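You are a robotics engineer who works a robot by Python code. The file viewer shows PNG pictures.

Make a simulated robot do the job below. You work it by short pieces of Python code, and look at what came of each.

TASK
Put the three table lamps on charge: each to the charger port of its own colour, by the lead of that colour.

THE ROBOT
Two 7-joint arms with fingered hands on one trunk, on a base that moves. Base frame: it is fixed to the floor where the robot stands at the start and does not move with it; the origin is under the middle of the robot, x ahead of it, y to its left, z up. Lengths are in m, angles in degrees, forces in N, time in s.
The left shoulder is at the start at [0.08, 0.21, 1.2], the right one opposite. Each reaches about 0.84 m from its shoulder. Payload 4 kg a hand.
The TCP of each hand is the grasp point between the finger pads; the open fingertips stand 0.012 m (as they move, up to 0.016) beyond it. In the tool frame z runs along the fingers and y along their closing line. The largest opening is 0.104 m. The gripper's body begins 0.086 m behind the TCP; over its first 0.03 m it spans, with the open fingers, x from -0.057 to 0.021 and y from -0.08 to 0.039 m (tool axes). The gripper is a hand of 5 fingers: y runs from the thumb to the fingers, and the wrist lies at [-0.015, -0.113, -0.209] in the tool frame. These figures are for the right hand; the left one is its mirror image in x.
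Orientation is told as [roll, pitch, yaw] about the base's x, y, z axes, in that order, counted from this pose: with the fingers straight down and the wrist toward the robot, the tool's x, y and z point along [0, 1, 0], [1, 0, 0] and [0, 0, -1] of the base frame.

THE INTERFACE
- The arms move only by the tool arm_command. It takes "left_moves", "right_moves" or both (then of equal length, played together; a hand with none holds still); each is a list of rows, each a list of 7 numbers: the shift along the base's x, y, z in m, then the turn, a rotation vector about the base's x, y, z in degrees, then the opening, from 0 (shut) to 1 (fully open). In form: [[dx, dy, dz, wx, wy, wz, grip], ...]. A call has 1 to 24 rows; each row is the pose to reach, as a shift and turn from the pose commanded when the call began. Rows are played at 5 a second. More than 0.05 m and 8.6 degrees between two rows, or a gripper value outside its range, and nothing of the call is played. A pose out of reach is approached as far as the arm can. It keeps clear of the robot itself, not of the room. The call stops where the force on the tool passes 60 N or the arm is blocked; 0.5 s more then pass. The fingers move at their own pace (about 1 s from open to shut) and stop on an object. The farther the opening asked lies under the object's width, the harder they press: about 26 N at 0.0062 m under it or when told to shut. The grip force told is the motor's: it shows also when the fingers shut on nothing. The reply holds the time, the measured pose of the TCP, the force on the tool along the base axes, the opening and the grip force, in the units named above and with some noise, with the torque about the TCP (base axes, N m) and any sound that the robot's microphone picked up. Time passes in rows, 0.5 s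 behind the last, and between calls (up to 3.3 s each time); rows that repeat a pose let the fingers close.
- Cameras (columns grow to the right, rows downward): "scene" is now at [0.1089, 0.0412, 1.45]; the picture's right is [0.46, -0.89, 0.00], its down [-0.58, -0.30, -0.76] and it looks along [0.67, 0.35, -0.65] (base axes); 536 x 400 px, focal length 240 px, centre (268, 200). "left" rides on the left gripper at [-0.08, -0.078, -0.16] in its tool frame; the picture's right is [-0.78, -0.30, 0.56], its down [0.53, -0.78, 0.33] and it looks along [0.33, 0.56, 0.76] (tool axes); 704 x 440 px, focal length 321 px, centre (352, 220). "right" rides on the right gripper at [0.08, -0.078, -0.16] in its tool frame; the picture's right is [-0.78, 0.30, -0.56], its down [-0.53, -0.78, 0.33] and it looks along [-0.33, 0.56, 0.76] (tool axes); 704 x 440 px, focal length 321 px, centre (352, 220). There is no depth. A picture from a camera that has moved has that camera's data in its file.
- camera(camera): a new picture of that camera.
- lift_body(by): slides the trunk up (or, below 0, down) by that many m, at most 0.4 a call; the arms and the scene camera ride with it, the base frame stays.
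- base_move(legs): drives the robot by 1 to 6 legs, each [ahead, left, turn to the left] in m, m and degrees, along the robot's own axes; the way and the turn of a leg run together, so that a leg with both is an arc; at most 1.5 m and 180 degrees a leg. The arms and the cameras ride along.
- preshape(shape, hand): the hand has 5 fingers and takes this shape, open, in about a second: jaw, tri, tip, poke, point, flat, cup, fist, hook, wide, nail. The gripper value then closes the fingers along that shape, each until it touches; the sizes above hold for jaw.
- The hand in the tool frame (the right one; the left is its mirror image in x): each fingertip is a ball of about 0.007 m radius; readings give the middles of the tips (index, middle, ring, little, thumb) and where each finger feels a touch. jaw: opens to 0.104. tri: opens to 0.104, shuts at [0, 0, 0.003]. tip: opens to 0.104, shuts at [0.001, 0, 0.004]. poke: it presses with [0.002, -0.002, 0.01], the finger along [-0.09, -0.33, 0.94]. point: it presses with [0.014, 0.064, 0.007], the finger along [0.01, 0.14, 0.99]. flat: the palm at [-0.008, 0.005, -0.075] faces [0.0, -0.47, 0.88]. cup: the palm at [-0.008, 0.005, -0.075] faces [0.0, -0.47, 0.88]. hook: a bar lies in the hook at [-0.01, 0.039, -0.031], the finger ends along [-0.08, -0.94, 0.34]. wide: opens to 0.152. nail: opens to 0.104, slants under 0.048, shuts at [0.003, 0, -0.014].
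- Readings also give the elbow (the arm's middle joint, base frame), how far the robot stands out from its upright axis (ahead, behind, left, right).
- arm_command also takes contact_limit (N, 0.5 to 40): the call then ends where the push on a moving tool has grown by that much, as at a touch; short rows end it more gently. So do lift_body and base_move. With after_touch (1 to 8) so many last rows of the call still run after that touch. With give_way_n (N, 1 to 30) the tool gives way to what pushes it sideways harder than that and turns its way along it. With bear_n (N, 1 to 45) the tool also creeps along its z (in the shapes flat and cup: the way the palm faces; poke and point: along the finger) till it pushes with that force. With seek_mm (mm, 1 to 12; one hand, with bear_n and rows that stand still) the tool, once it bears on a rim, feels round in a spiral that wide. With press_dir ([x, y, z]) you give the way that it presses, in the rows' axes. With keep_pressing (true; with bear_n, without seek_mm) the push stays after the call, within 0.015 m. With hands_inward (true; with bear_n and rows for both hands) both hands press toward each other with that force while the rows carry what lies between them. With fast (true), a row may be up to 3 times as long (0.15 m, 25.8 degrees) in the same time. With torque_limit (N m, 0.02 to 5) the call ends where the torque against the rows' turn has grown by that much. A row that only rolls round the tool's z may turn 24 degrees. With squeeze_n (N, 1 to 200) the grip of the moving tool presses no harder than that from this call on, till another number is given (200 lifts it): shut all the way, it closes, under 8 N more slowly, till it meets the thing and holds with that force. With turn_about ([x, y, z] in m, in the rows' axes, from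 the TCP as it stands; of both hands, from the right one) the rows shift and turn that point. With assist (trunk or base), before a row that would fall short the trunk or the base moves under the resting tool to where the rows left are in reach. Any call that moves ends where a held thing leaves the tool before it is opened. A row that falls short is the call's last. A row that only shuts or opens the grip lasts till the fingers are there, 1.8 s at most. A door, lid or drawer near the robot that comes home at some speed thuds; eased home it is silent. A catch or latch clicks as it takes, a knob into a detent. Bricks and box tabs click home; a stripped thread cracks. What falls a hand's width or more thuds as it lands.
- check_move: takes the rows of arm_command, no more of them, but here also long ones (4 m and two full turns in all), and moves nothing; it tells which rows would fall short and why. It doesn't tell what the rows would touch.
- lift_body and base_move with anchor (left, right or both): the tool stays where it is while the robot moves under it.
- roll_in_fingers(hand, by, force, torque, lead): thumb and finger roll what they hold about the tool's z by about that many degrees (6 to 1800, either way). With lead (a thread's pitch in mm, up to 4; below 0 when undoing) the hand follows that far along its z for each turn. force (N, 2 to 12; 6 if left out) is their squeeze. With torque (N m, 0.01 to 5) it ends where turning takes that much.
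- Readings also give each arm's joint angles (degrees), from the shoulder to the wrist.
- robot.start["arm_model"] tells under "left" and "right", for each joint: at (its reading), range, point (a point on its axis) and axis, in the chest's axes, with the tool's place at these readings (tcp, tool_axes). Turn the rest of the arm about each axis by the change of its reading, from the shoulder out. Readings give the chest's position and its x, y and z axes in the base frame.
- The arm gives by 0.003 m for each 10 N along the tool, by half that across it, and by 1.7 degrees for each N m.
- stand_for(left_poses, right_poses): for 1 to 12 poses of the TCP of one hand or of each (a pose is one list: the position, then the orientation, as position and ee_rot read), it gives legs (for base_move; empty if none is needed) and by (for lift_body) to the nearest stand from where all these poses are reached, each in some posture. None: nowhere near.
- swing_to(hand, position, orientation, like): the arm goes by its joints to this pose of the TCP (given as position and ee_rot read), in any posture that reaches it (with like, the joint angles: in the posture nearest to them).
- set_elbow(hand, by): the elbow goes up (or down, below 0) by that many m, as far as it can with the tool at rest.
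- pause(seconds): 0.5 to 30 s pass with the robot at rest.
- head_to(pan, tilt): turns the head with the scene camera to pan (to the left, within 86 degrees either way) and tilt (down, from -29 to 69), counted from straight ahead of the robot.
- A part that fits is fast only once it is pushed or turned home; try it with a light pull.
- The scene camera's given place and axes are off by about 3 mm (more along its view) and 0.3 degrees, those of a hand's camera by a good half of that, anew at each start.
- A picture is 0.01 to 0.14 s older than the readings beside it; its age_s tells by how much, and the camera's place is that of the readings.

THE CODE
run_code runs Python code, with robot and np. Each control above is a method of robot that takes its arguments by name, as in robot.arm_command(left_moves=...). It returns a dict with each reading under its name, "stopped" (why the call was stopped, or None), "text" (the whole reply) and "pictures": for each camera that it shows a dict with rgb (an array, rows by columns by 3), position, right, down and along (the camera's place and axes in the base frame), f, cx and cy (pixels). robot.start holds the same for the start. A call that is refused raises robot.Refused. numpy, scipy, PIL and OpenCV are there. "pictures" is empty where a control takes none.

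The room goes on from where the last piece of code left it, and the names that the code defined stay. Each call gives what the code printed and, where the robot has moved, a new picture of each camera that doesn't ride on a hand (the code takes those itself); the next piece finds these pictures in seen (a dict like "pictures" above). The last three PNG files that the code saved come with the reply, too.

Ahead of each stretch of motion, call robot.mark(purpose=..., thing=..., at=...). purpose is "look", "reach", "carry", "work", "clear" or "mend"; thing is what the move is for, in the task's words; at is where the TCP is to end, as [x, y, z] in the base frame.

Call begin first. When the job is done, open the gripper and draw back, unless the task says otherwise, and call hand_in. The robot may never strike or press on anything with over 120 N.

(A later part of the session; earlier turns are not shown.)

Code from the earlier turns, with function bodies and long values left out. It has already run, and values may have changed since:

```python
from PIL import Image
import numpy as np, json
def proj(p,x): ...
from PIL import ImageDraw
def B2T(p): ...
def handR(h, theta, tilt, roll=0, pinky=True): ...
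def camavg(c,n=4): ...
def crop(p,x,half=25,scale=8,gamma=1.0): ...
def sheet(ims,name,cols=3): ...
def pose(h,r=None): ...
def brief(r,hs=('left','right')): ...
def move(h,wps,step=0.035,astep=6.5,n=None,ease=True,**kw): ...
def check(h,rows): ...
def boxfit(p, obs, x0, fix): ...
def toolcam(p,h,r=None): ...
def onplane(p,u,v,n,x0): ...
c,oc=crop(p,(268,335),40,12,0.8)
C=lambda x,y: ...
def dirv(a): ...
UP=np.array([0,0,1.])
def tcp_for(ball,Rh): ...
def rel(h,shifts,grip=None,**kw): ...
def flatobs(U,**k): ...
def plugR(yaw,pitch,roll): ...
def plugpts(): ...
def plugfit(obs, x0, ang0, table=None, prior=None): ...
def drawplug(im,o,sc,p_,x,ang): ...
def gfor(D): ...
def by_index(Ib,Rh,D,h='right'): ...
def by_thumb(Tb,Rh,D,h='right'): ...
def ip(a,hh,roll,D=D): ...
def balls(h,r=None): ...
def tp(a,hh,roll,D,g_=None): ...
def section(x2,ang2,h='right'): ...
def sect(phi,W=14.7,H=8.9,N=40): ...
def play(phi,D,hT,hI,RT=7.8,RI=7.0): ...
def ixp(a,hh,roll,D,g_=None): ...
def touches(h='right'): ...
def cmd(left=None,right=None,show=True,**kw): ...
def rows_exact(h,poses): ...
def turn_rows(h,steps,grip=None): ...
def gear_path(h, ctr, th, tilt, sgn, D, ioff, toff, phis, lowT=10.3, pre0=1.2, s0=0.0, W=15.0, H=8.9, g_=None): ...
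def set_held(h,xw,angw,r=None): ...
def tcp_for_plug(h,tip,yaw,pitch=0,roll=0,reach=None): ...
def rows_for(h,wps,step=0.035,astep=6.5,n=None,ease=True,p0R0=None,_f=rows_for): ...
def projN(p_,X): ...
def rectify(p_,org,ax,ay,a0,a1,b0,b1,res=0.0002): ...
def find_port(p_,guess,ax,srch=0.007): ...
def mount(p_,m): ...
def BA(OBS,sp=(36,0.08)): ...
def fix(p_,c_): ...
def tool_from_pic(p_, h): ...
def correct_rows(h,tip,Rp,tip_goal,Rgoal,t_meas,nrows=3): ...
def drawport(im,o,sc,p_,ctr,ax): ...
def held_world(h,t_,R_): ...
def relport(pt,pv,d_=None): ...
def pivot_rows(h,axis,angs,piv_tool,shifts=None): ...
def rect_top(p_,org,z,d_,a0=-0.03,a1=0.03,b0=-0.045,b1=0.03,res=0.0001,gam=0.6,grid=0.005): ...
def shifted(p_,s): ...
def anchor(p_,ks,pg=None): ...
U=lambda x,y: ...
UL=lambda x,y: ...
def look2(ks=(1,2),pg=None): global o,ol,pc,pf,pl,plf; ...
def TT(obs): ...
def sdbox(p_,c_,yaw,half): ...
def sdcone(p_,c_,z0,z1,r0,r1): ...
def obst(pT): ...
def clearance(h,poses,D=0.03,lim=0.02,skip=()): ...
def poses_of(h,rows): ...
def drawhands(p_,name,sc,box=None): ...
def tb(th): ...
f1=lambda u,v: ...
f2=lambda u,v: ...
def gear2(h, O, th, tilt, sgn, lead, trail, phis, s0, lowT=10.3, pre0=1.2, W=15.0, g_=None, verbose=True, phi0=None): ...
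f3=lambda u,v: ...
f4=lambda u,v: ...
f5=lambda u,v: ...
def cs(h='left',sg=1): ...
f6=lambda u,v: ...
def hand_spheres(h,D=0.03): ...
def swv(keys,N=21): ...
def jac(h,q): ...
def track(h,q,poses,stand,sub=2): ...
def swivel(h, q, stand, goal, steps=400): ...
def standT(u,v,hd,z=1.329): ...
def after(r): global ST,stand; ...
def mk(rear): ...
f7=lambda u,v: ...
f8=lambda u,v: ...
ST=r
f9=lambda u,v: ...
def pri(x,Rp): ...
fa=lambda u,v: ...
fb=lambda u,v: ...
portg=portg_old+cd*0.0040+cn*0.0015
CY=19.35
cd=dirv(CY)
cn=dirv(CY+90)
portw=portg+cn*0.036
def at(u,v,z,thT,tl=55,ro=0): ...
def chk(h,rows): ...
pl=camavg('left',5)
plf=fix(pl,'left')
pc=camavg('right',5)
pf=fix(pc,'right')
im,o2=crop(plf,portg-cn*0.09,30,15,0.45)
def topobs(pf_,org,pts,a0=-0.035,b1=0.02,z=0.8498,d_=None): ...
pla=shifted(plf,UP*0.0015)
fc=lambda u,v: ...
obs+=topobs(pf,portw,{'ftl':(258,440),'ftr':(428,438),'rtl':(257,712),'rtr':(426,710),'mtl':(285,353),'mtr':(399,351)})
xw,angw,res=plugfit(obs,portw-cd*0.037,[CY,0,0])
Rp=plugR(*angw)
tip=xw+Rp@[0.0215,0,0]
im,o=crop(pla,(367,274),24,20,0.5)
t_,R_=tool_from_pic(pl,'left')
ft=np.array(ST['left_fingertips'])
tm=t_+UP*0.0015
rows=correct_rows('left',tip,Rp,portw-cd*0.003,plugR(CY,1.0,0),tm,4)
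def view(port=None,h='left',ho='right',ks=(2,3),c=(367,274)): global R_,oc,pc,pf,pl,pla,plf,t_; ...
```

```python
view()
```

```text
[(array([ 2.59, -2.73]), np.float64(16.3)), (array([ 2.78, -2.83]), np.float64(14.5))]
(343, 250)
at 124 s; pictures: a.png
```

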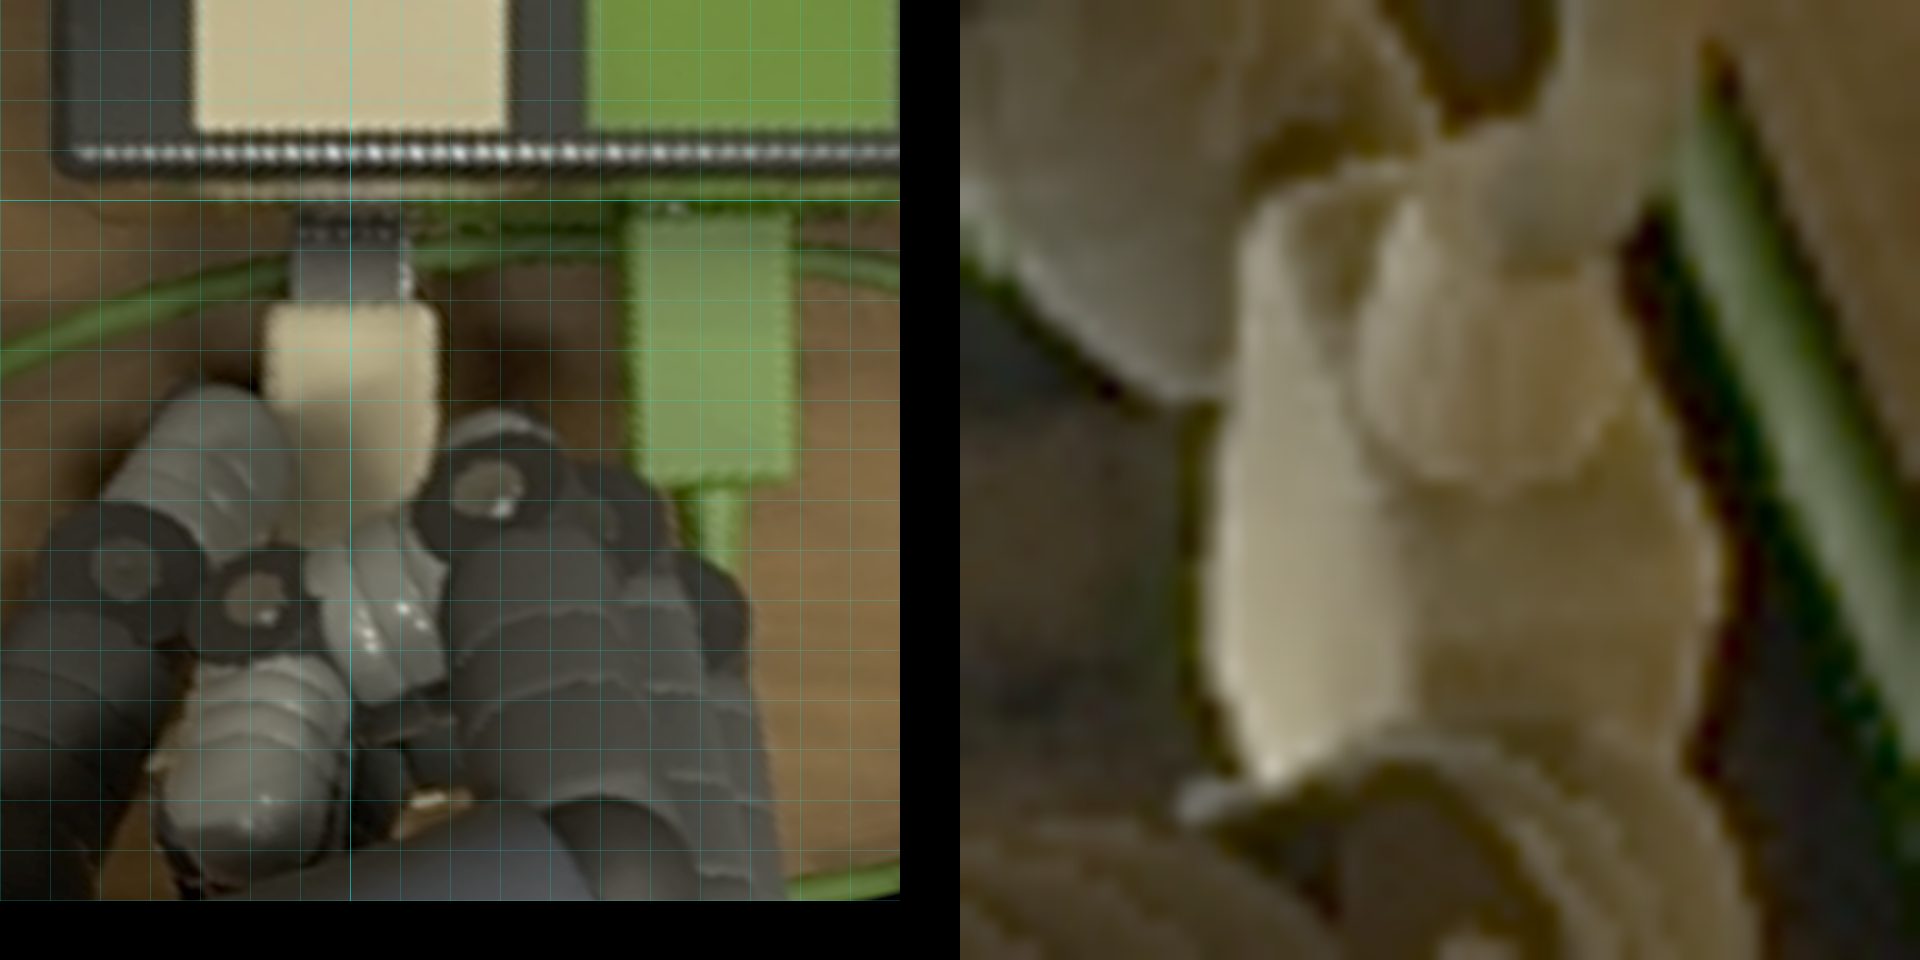

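```python
def faceimg(p_,org,a0=-0.04,a1=0.165,b0=-0.028,b1=0.036,res=0.00012,gam=0.42,d_=None):
    d_=cd if d_ is None else d_;n_=np.cross(UP,d_)
    im=Image.fromarray((255*(rectify(p_,org,-n_,UP,a0,a1,b0,b1,res)/255.)**gam).astype('u1'));dr=ImageDraw.Draw(im,'RGBA')
    for b in np.arange(np.ceil(b0/0.005),b1/0.005)*0.005: dr.line([(0,(b1-b)/res),(im.width,(b1-b)/res)],fill=(0,255,255,140 if abs(b)<1e-6 else 45))
    for a in np.arange(np.ceil(a0/0.036),a1/0.036)*0.036: dr.line([((a-a0)/res,0),((a-a0)/res,im.height)],fill=(0,255,255,100))
    return im
faceimg(pla,portw).save('a.png')
fc=lambda u,v:(343+u/20,250+v/20)
obs=[(pla,'rtr',fc(283,203)),(pla,'rtl',fc(452,612)),(pla,'rbl',fc(772,530)),(pla,'ftr',fc(238,612)),(pla,'boot',fc(577,175)),(pla,'bootb',fc(530,355))]
obs+=topobs(pf,portw,{'ftl':(268,303),'ftr':(436,303),'mtl':(296,225),'mtr':(409,225)})
xw,angw,res=plugfit(obs,portw-cd*0.025,[CY,0,0],prior=lambda x,Rp:[(x[3]-CY)*0.7]);Rp=plugR(*angw);tip=xw+Rp@[0.0215,0,0]
print('centre',relport(xw,portw),'tip',relport(tip,portw),angw.round(1),res)
im,o=crop(pla,(367,274),24,20,0.5);drawplug(im,np.array(o),20,pla,xw,angw).save('b.png')
```

```text
centre [-24.29  -1.81  -0.18] tip [-2.82 -0.95 -0.73] [21.7 -1.5 -1. ] [ 0.6 -0.6  0.7  0.4  0.2  0.5  0.   2.1 -0.8  0.7  0.   0.4  1.5  1.7  0.3  0.3  0.4  1.3  0.3  0.6  1.6]
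at 124 s; pictures: a.png, b.png
```

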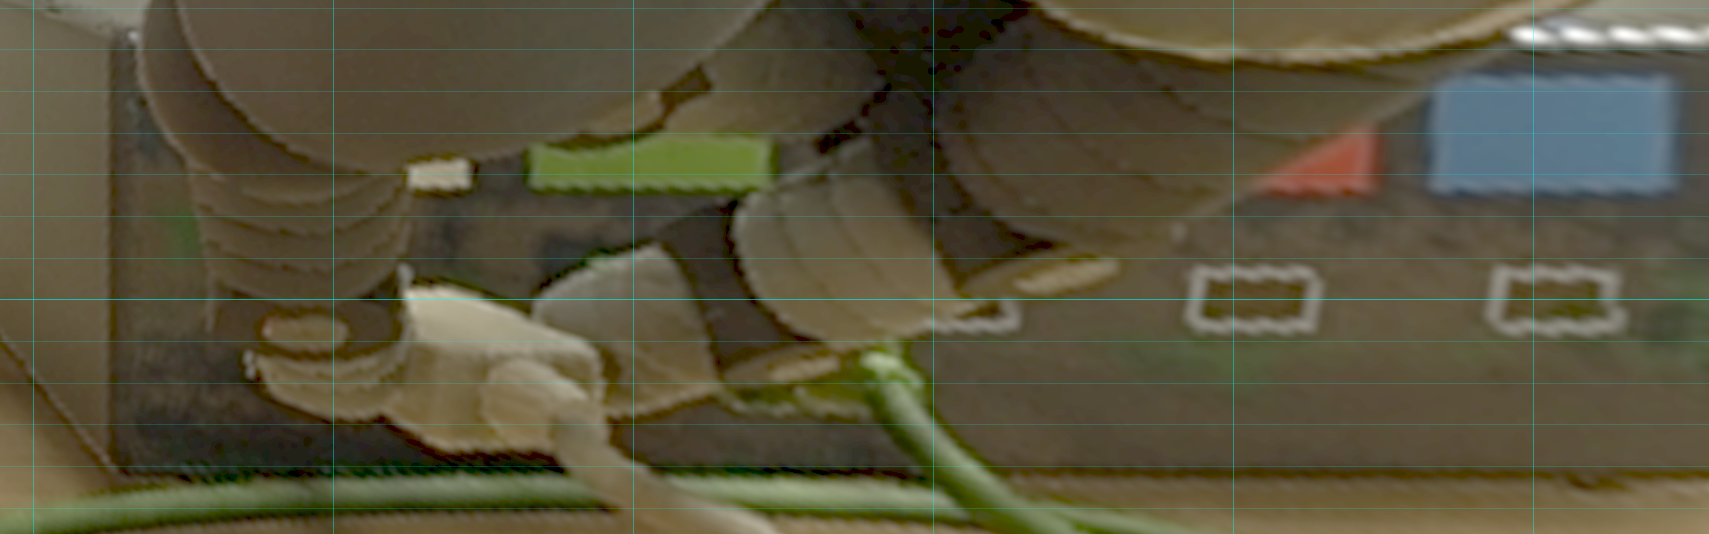

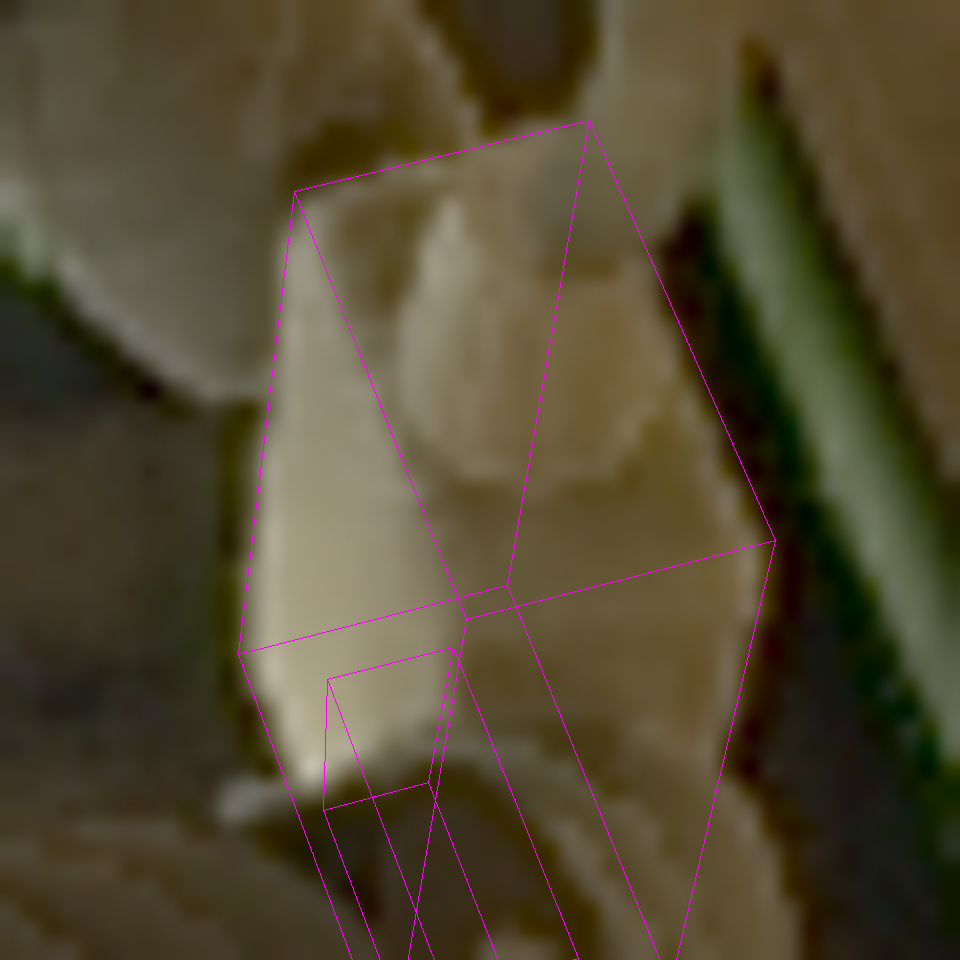

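```python
plb=shifted(pla,cn*0.0023-UP*0.00045)
obs=[(plb,'rtr',fc(283,203)),(plb,'rtl',fc(452,612)),(plb,'rbl',fc(772,530)),(plb,'ftr',fc(238,612)),(plb,'boot',fc(577,175)),(plb,'bootb',fc(530,355))]
obs+=topobs(pf,portw,{'ftl':(268,303),'ftr':(436,303),'mtl':(296,225),'mtr':(409,225)})
xw,angw,res=plugfit(obs,portw-cd*0.025,[CY,0,0],prior=lambda x,Rp:[(x[3]-CY)*0.7]);Rp=plugR(*angw);tip=xw+Rp@[0.0215,0,0]
print('centre',relport(xw,portw),'tip',relport(tip,portw),angw.round(1),res)
im,o=crop(plb,(362,285),22,22,0.45);drawport(drawplug(im,np.array(o),22,plb,xw,angw),np.array(o),22,plb,portw,cn).save('b.png')
```

```text
centre [-23.82  -0.51  -0.89] tip [-2.33 -0.35 -1.55] [19.8 -1.8 -1.5] [ 0.5 -1.1  0.7  0.2  0.   0.2 -0.3  0.4 -0.8  0.7 -0.1 -0.1  1.   0.4 -0.7 -0.4  0.1  0.3 -0.3  0.   0.3]
at 124 s; pictures: b.png
```

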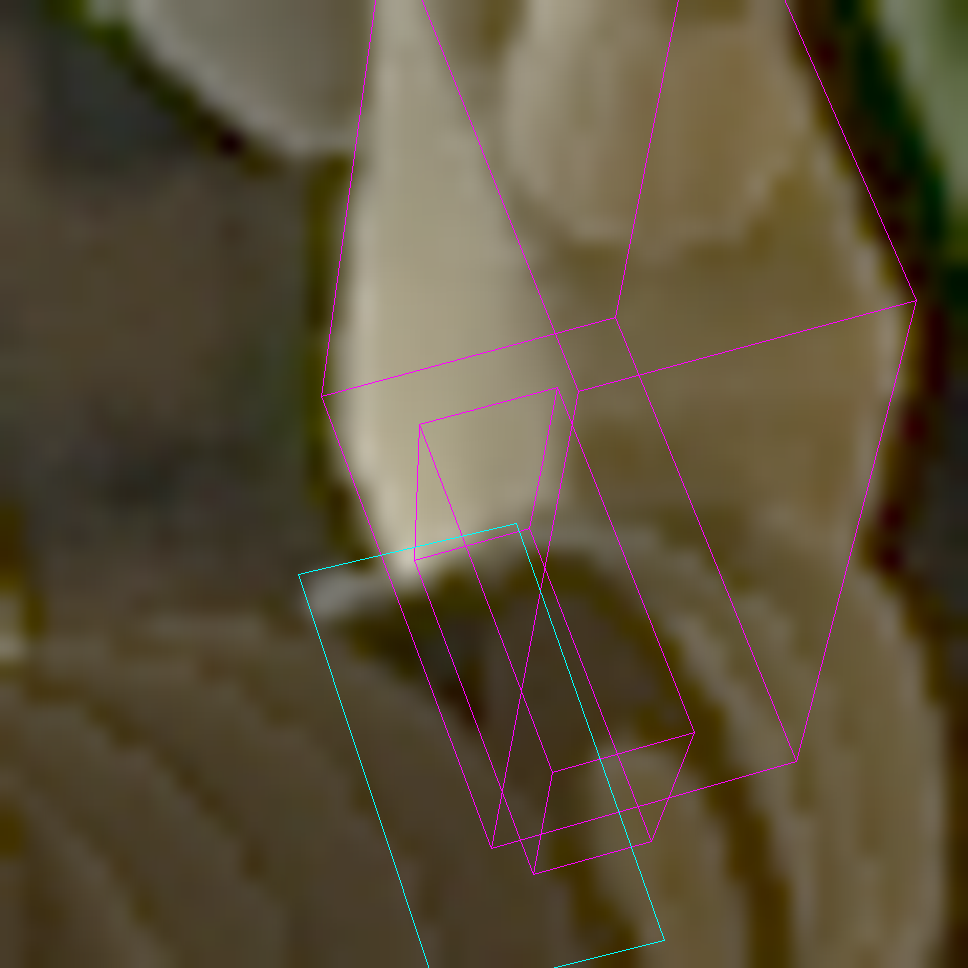

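```python
robot.mark(purpose='work',thing="white lead's flat plug into the white charger port",at=[float(x) for x in portw-cd*0.018+UP*0.005])
tm=t_+cn*0.0023-UP*0.00045
rows=correct_rows('left',tip,Rp,portw-cd*0.002+UP*0.0001,plugR(CY,0.5,0),tm,2)
last=rows[-1]
rows+=[list(np.array(last[:3])+cd*x)+last[3:] for x in (0.0005,0.002,0.0035,0.005,0.0062)]
r=cmd(left=rows,contact_limit=3)
```

```text
t 126.1 stopped: None {}
  left [0.6991, 0.2733, 0.8506] [50.0, 0.8, -73.8] F [-0.8, -0.2, -0.4] T [0.02, 0.02, -0.01] w 0.0143 gf 3.0
     q [61.6, 49.1, -125.5, 83.0, -34.3, -2.0, 17.4] elbowT [-0.199  0.632  1.142] tips [-0.0014, 0.0118, 0.0028] [-0.0007, -0.0123, 0.0021]
   >> left_touch: [[-0.0008, 0.0078, 0.0029], -, -, -, [-0.0001, -0.0086, 0.0021]]
   >> left joints allow a turn about the tool's z of: [40.0, -40.0]
at 126 s; pictures: scene
```

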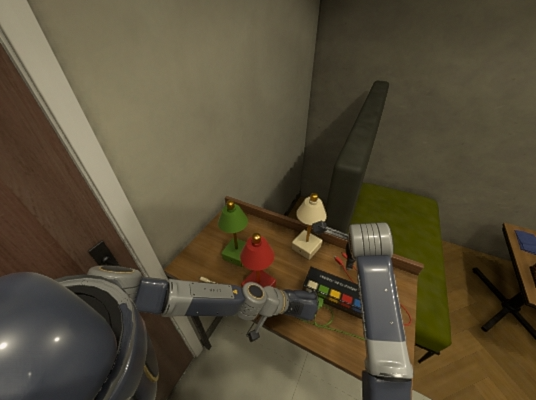

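```python
view()
```

```text
[(array([ 2.02, -1.42]), np.float64(15.7)), (array([ 1.74, -1.43]), np.float64(14.3))]
(343, 250)
at 126 s; pictures: a.png
```

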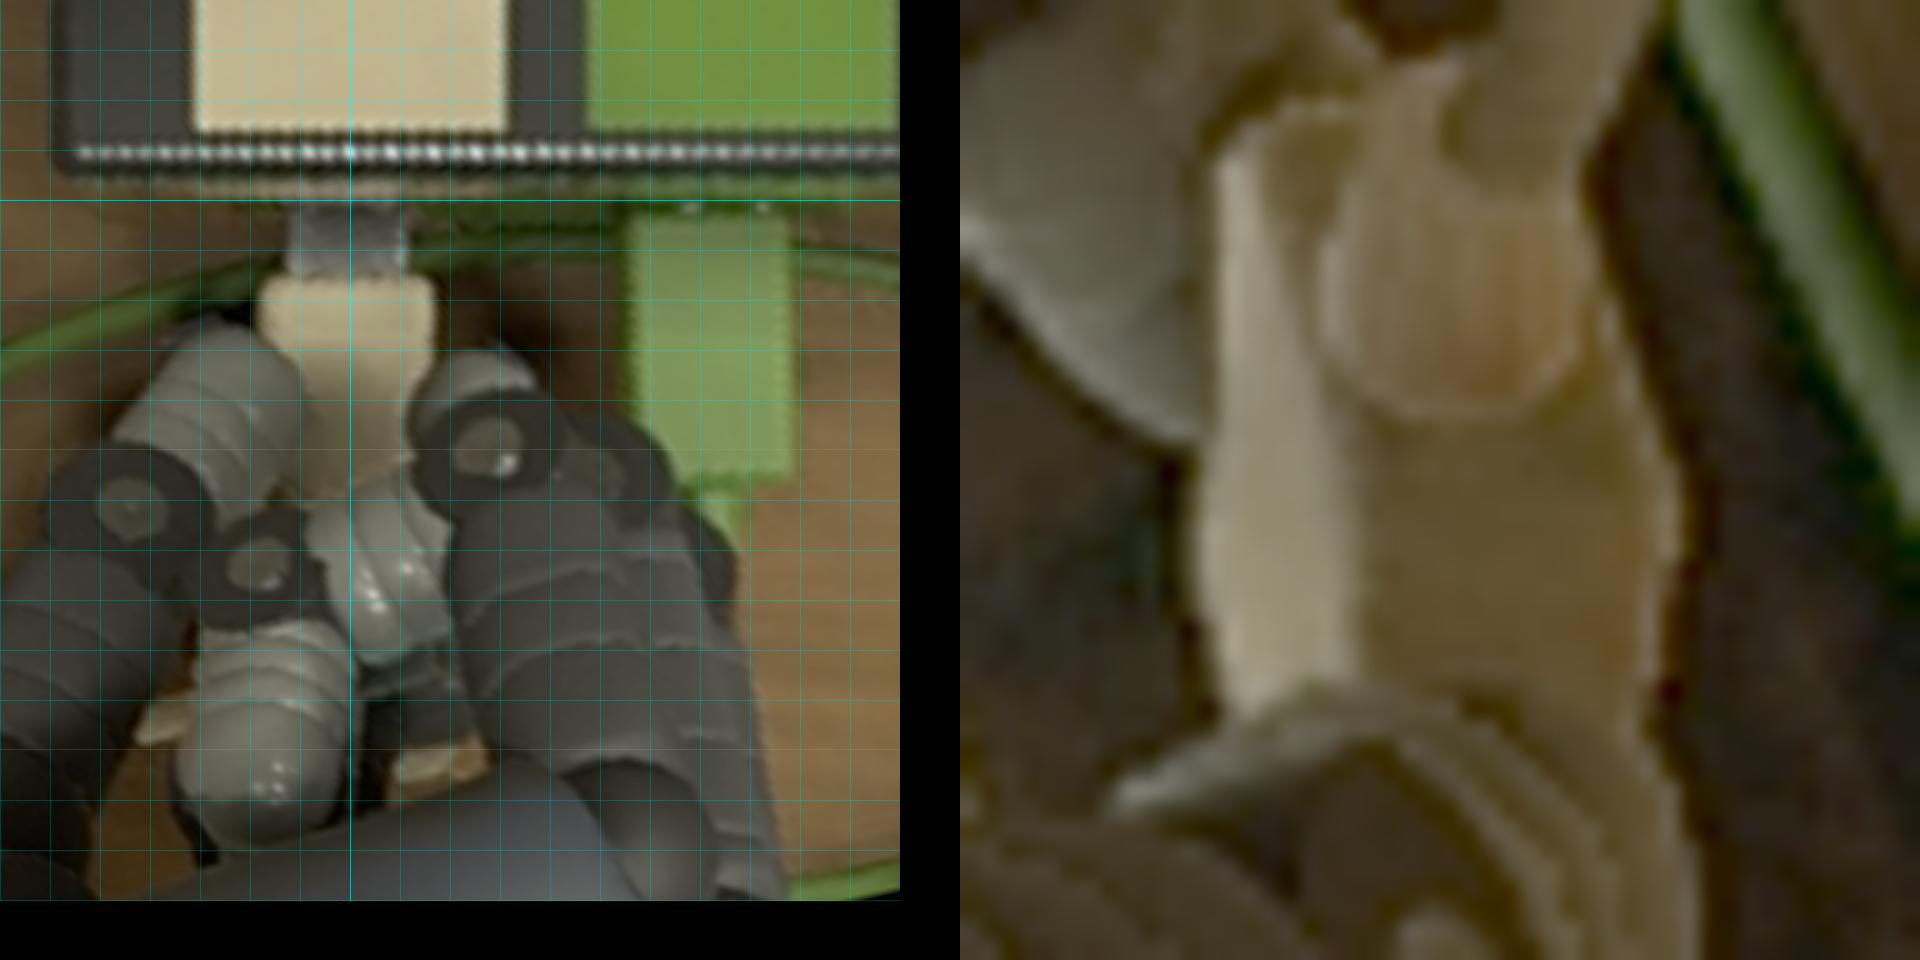

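```python
plb=shifted(pla,cn*0.0018)
faceimg(plb,portw).save('a.png')
obs=[(plb,'rtr',fc(255,138)),(plb,'rtl',fc(402,550)),(plb,'rbl',fc(732,470)),(plb,'ftr',fc(232,555)),(plb,'boot',fc(555,112)),(plb,'bootb',fc(500,290))]
obs+=topobs(pf,portw,{'ftl':(262,277),'ftr':(432,277)})
xw,angw,res=plugfit(obs,portw-cd*0.022,[CY,0,0],prior=lambda x,Rp:[(x[3]-CY)*0.7]);Rp=plugR(*angw);tip=xw+Rp@[0.0215,0,0]
print('centre',relport(xw,portw),'tip',relport(tip,portw),angw.round(1),res)
im,o=crop(plb,(362,278),26,18,0.45);drawport(drawplug(im,np.array(o),18,plb,xw,angw),np.array(o),18,plb,portw,cn).save('b.png')
ft=np.array(ST['left_fingertips'])
for k in(0,4): print((Rp.T@(t_+cn*0.0018+R_@ft[k]-xw)*1e3).round(1))
```

```text
centre [-21.53   0.02   0.9 ] tip [-0.03  0.25  0.57] [20.  -0.9  2.4] [ 0.6 -1.3  1.   0.2  0.4  0.5 -0.3  0.8 -1.5  0.4 -0.   0.1  1.2  0.8 -0.6 -0.   0.4]
[ -1.9 -11.3   3.6]
[-0.5 12.8  3.8]
at 126 s; pictures: a.png, b.png
```

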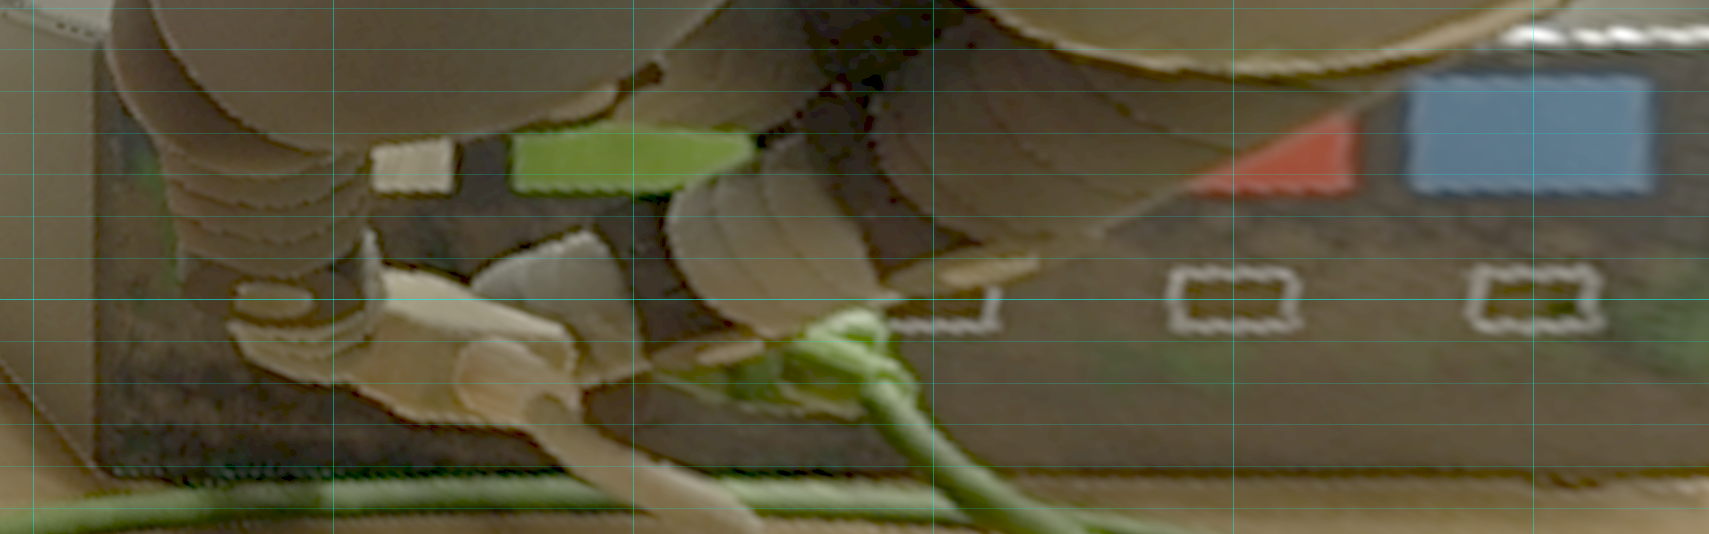

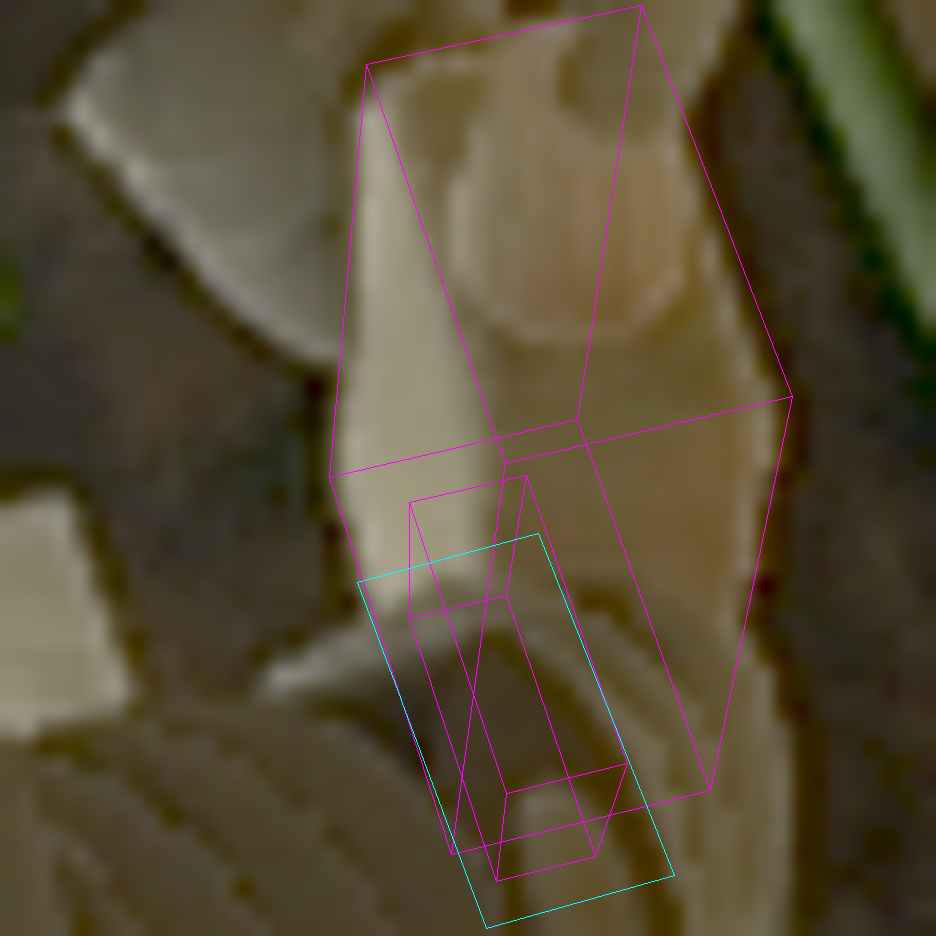

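```python
tm=t_+cn*0.0018
rows=correct_rows('left',tip,Rp,portw-cd*0.0025-UP*0.0001,plugR(CY,0.0,0),tm,2)
rows=[[*(-cd*0.002),0,0,0,0]]+rows[1:]*2
r=cmd(left=rows,squeeze_n=9)
```

```text
t 127.2 stopped: None {}
  left [0.698, 0.2728, 0.8505] [51.1, -1.3, -74.4] F [-0.6, -0.1, 0.4] T [-0.01, -0.04, 0.02] w 0.0089 gf 4.1
     q [66.0, 45.4, -124.1, 81.9, -36.8, 2.6, 14.9] elbowT [-0.222  0.63   1.124] tips [-0.0011, 0.0116, 0.0041] [0.001, -0.0116, 0.003]
   >> left_touch: [[-0.0005, 0.0082, 0.0043], -, -, -, [-0.001, -0.0091, 0.003]]
   >> left joints allow a turn about the tool's z of: [40.0, -40.0]
at 127 s; pictures: scene
```

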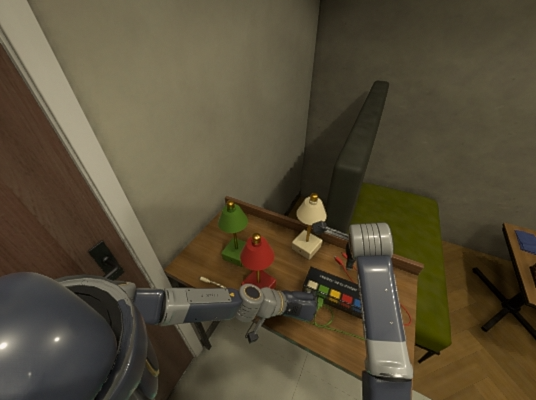

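```python
view()
```

```text
[(array([ 1.52, -2.49]), np.float64(16.5)), (array([ 1.59, -2.52]), np.float64(13.8))]
(343, 250)
at 127 s; pictures: a.png
```

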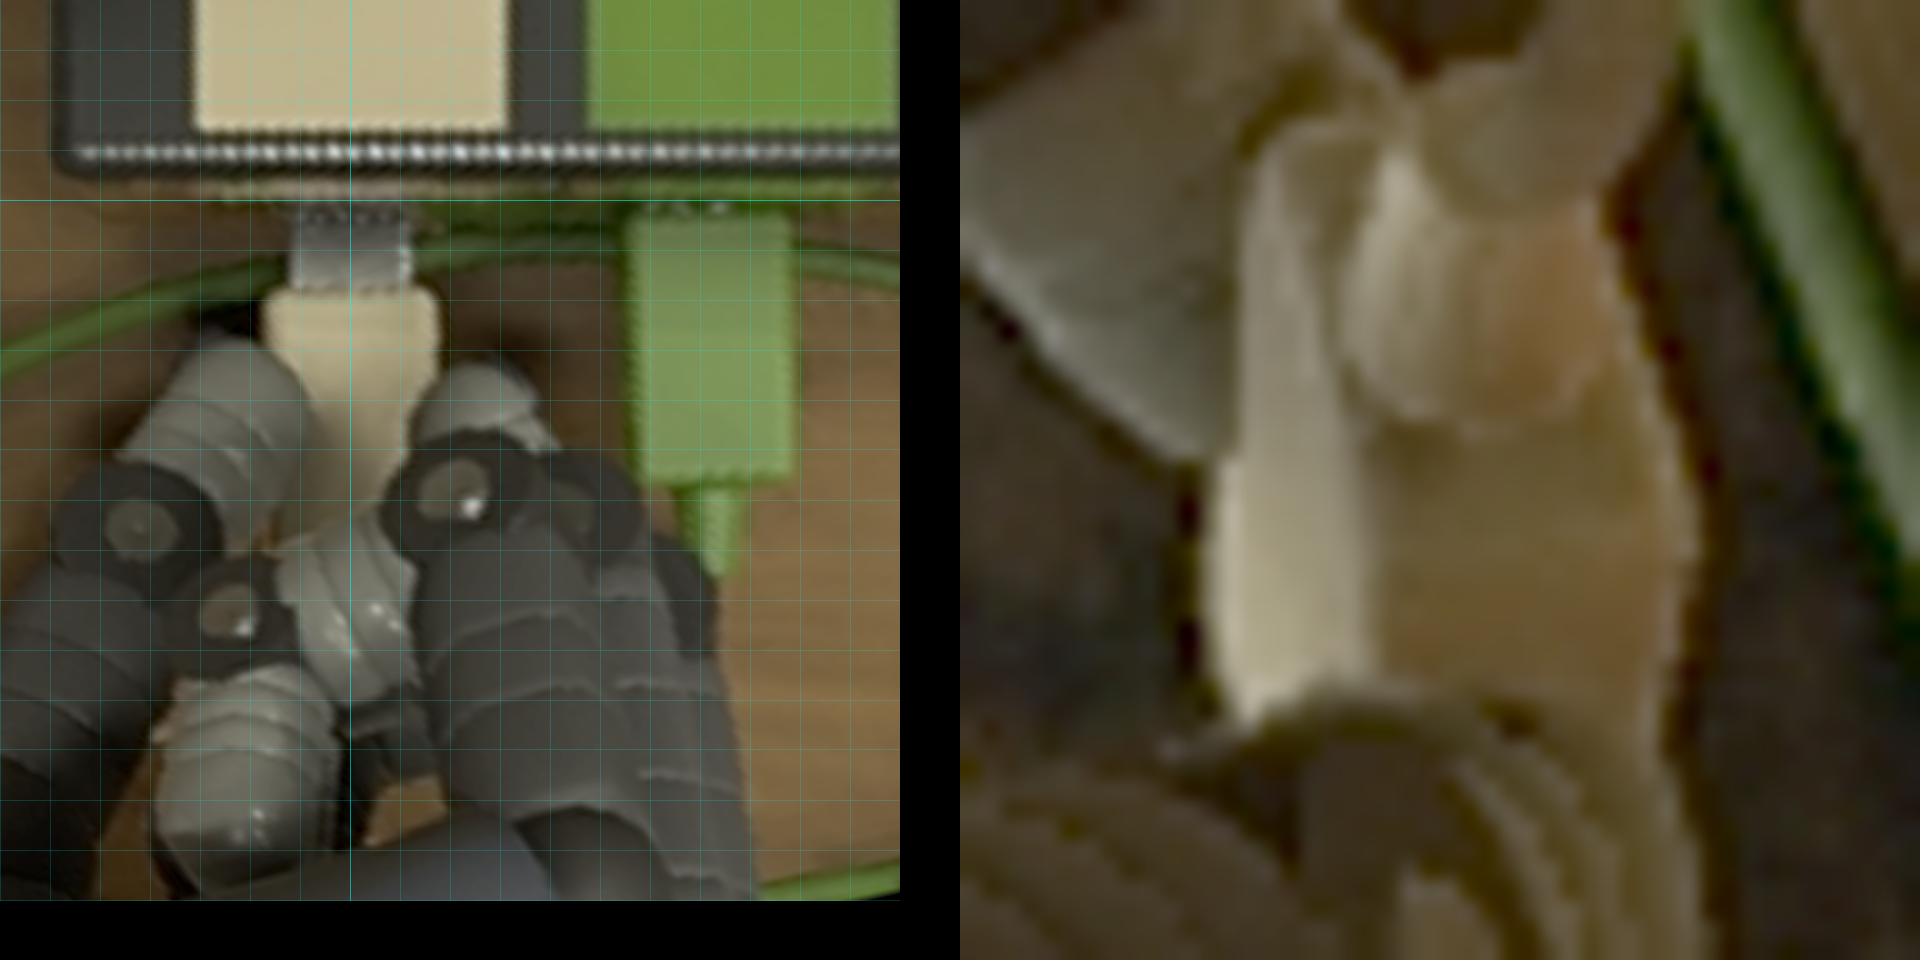

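```python
plb=shifted(pla,cn*0.0015)
faceimg(plb,portw).save('a.png')
obs=[(plb,'rtr',fc(296,128)),(plb,'rtl',fc(420,562)),(plb,'rbl',fc(752,495)),(plb,'ftr',fc(238,582)),(plb,'boot',fc(555,130)),(plb,'bootb',fc(510,310))]
obs+=topobs(pf,portw,{'ftl':(267,290),'ftr':(437,289),'mtl':(296,210),'mtr':(409,210)})
xw,angw,res=plugfit(obs,portw-cd*0.022,[CY,0,0],prior=lambda x,Rp:[(x[3]-CY)*0.7]);Rp=plugR(*angw);tip=xw+Rp@[0.0215,0,0]
print('centre',relport(xw,portw),'tip',relport(tip,portw),angw.round(1),res)
im,o=crop(plb,(364,272),24,22,0.45);sheet([im.copy(),drawport(drawplug(im,np.array(o),22,plb,xw,angw),np.array(o),22,plb,portw,cn)],'b.png')
```

```text
centre [-22.31  -0.17   0.02] tip [-0.81 -0.05  0.47] [19.7  1.2  2.2] [-0.2 -0.4  0.5  0.  -0.1  0.3 -0.2 -0.1 -0.4  0.2  0.3 -0.2  1.1  0.3 -0.8 -0.4 -0.   0.1 -0.4 -0.1  0.2]
at 127 s; pictures: a.png
```

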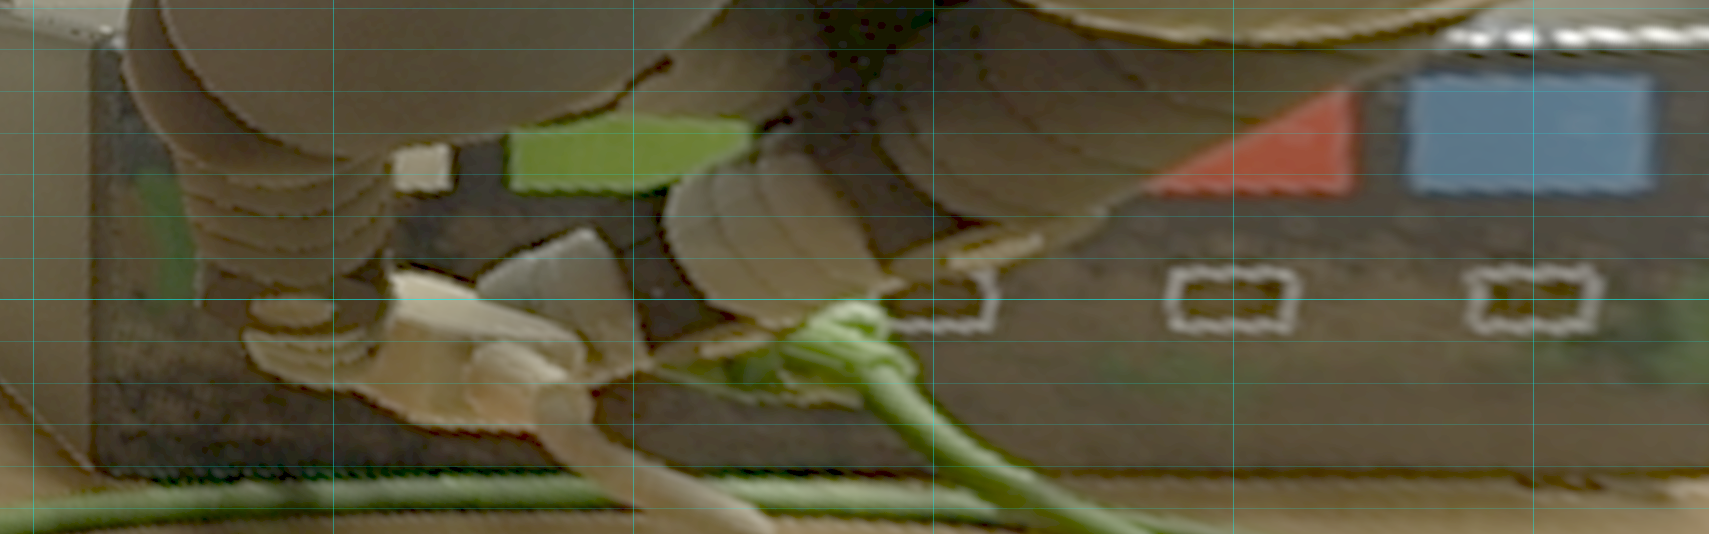

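```python
dn=-UP*0.0005
r=rel('left',[dn,dn+cd*0.0015,dn+cd*0.003,dn+cd*0.0045,dn+cd*0.0055,dn+cd*0.0055],contact_limit=4,squeeze_n=9)
```

```text
t 128.9 stopped: stopped in row 6 (left hand): the force on the tool changed by as much as was asked; the commanded pose now lies on the row's line, as far along as the tool got {}
  left [0.701, 0.2725, 0.8496] [51.1, -1.3, -74.3] F [-1.6, -0.3, 0.4] T [0.0, 0.0, 0.03] w 0.0094 gf 7.8
     q [65.2, 45.5, -123.5, 81.3, -36.5, 2.9, 15.1] elbowT [-0.219  0.632  1.128] tips [-0.0012, 0.0104, 0.0029] [-0.0007, -0.0125, 0.0029]
   >> left_touch: [[-0.0012, 0.0069, 0.0022], -, -, -, [0.0003, -0.0105, 0.0033]]
   >> left joints allow a turn about the tool's z of: [40.0, -40.0]
   >> stopped in row 6 (left hand): the force on the tool changed by as much as was asked; the commanded pose now lies on the row's line, as far along as the tool got
at 129 s; pictures: scene
```

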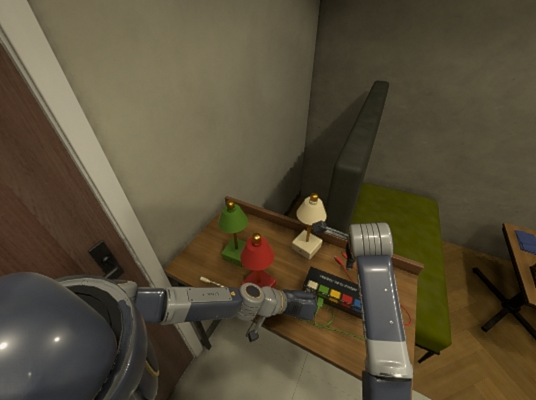

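```python
view()
```

```text
[(array([ 2.49, -2.78]), np.float64(16.9)), (array([ 2.63, -2.83]), np.float64(17.3))]
(343, 250)
at 129 s; pictures: a.png
```

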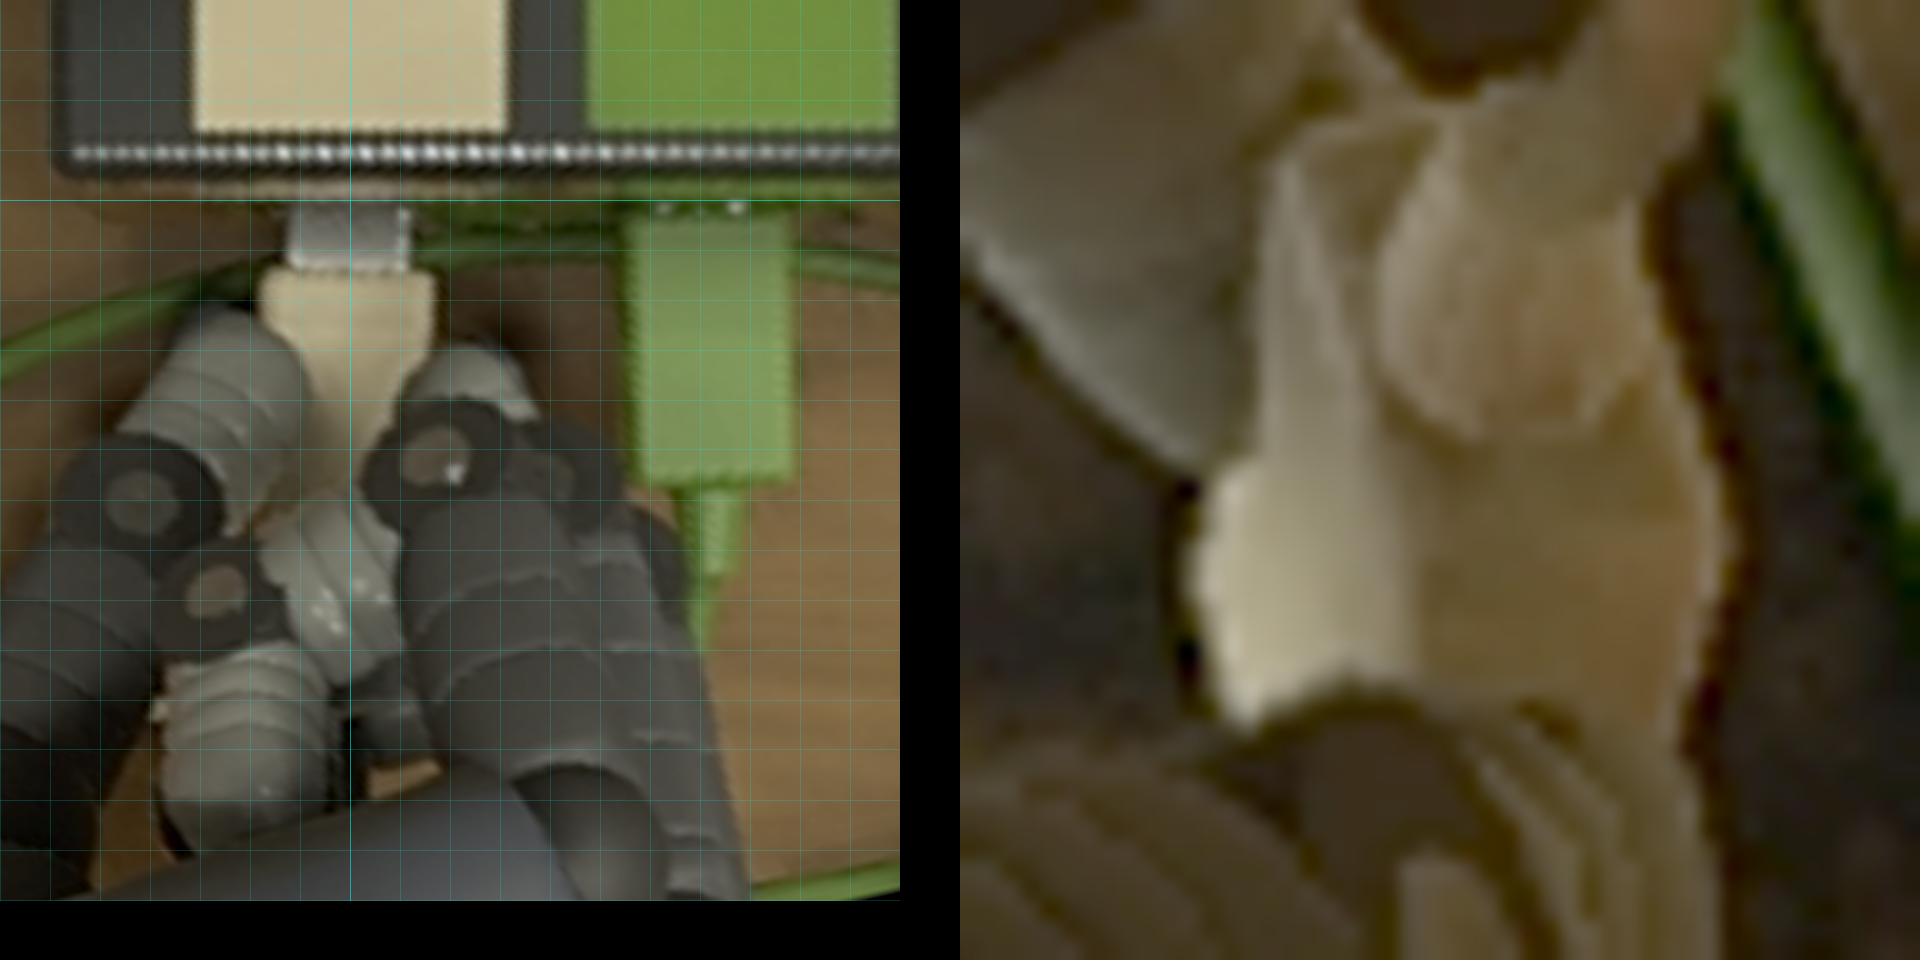

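```python
plb=shifted(pla,cn*0.0023)
obs=[(plb,'rtr',fc(322,133)),(plb,'rtl',fc(460,570)),(plb,'rbl',fc(780,500)),(plb,'ftr',fc(225,578)),(plb,'boot',fc(600,130)),(plb,'bootb',fc(550,315))]
obs+=topobs(pf,portw,{'ftl':(263,270),'ftr':(433,269)})
xw,angw,res=plugfit(obs,portw-cd*0.022,[CY,0,0],prior=lambda x,Rp:[(x[3]-CY)*0.7]);Rp=plugR(*angw);tip=xw+Rp@[0.0215,0,0]
print('centre',relport(xw,portw),'tip',relport(tip,portw),angw.round(1),res)
im,o=crop(plb,(364,272),24,20,0.45);drawport(drawplug(im,np.array(o),20,plb,xw,angw),np.array(o),20,plb,portw,cn).save('b.png')
faceimg(plb,portw).save('a.png')
ft=np.array(ST['left_fingertips'])
for k in(0,4): print((Rp.T@(t_+cn*0.0023+R_@ft[k]-xw)*1e3).round(1))
```

```text
centre [-20.     0.63  -0.64] tip [1.46 0.52 0.74] [19.1  3.7  1.4] [-0.  -0.7  0.3 -0.3  0.1  0.3 -0.1  0.2 -0.3  0.3 -0.1 -0.3  0.8 -0.  -1.2 -0.5 -0.2]
[-2.6 -9.9  4.7]
[-1.  13.   3.8]
at 129 s; pictures: b.png, a.png
```

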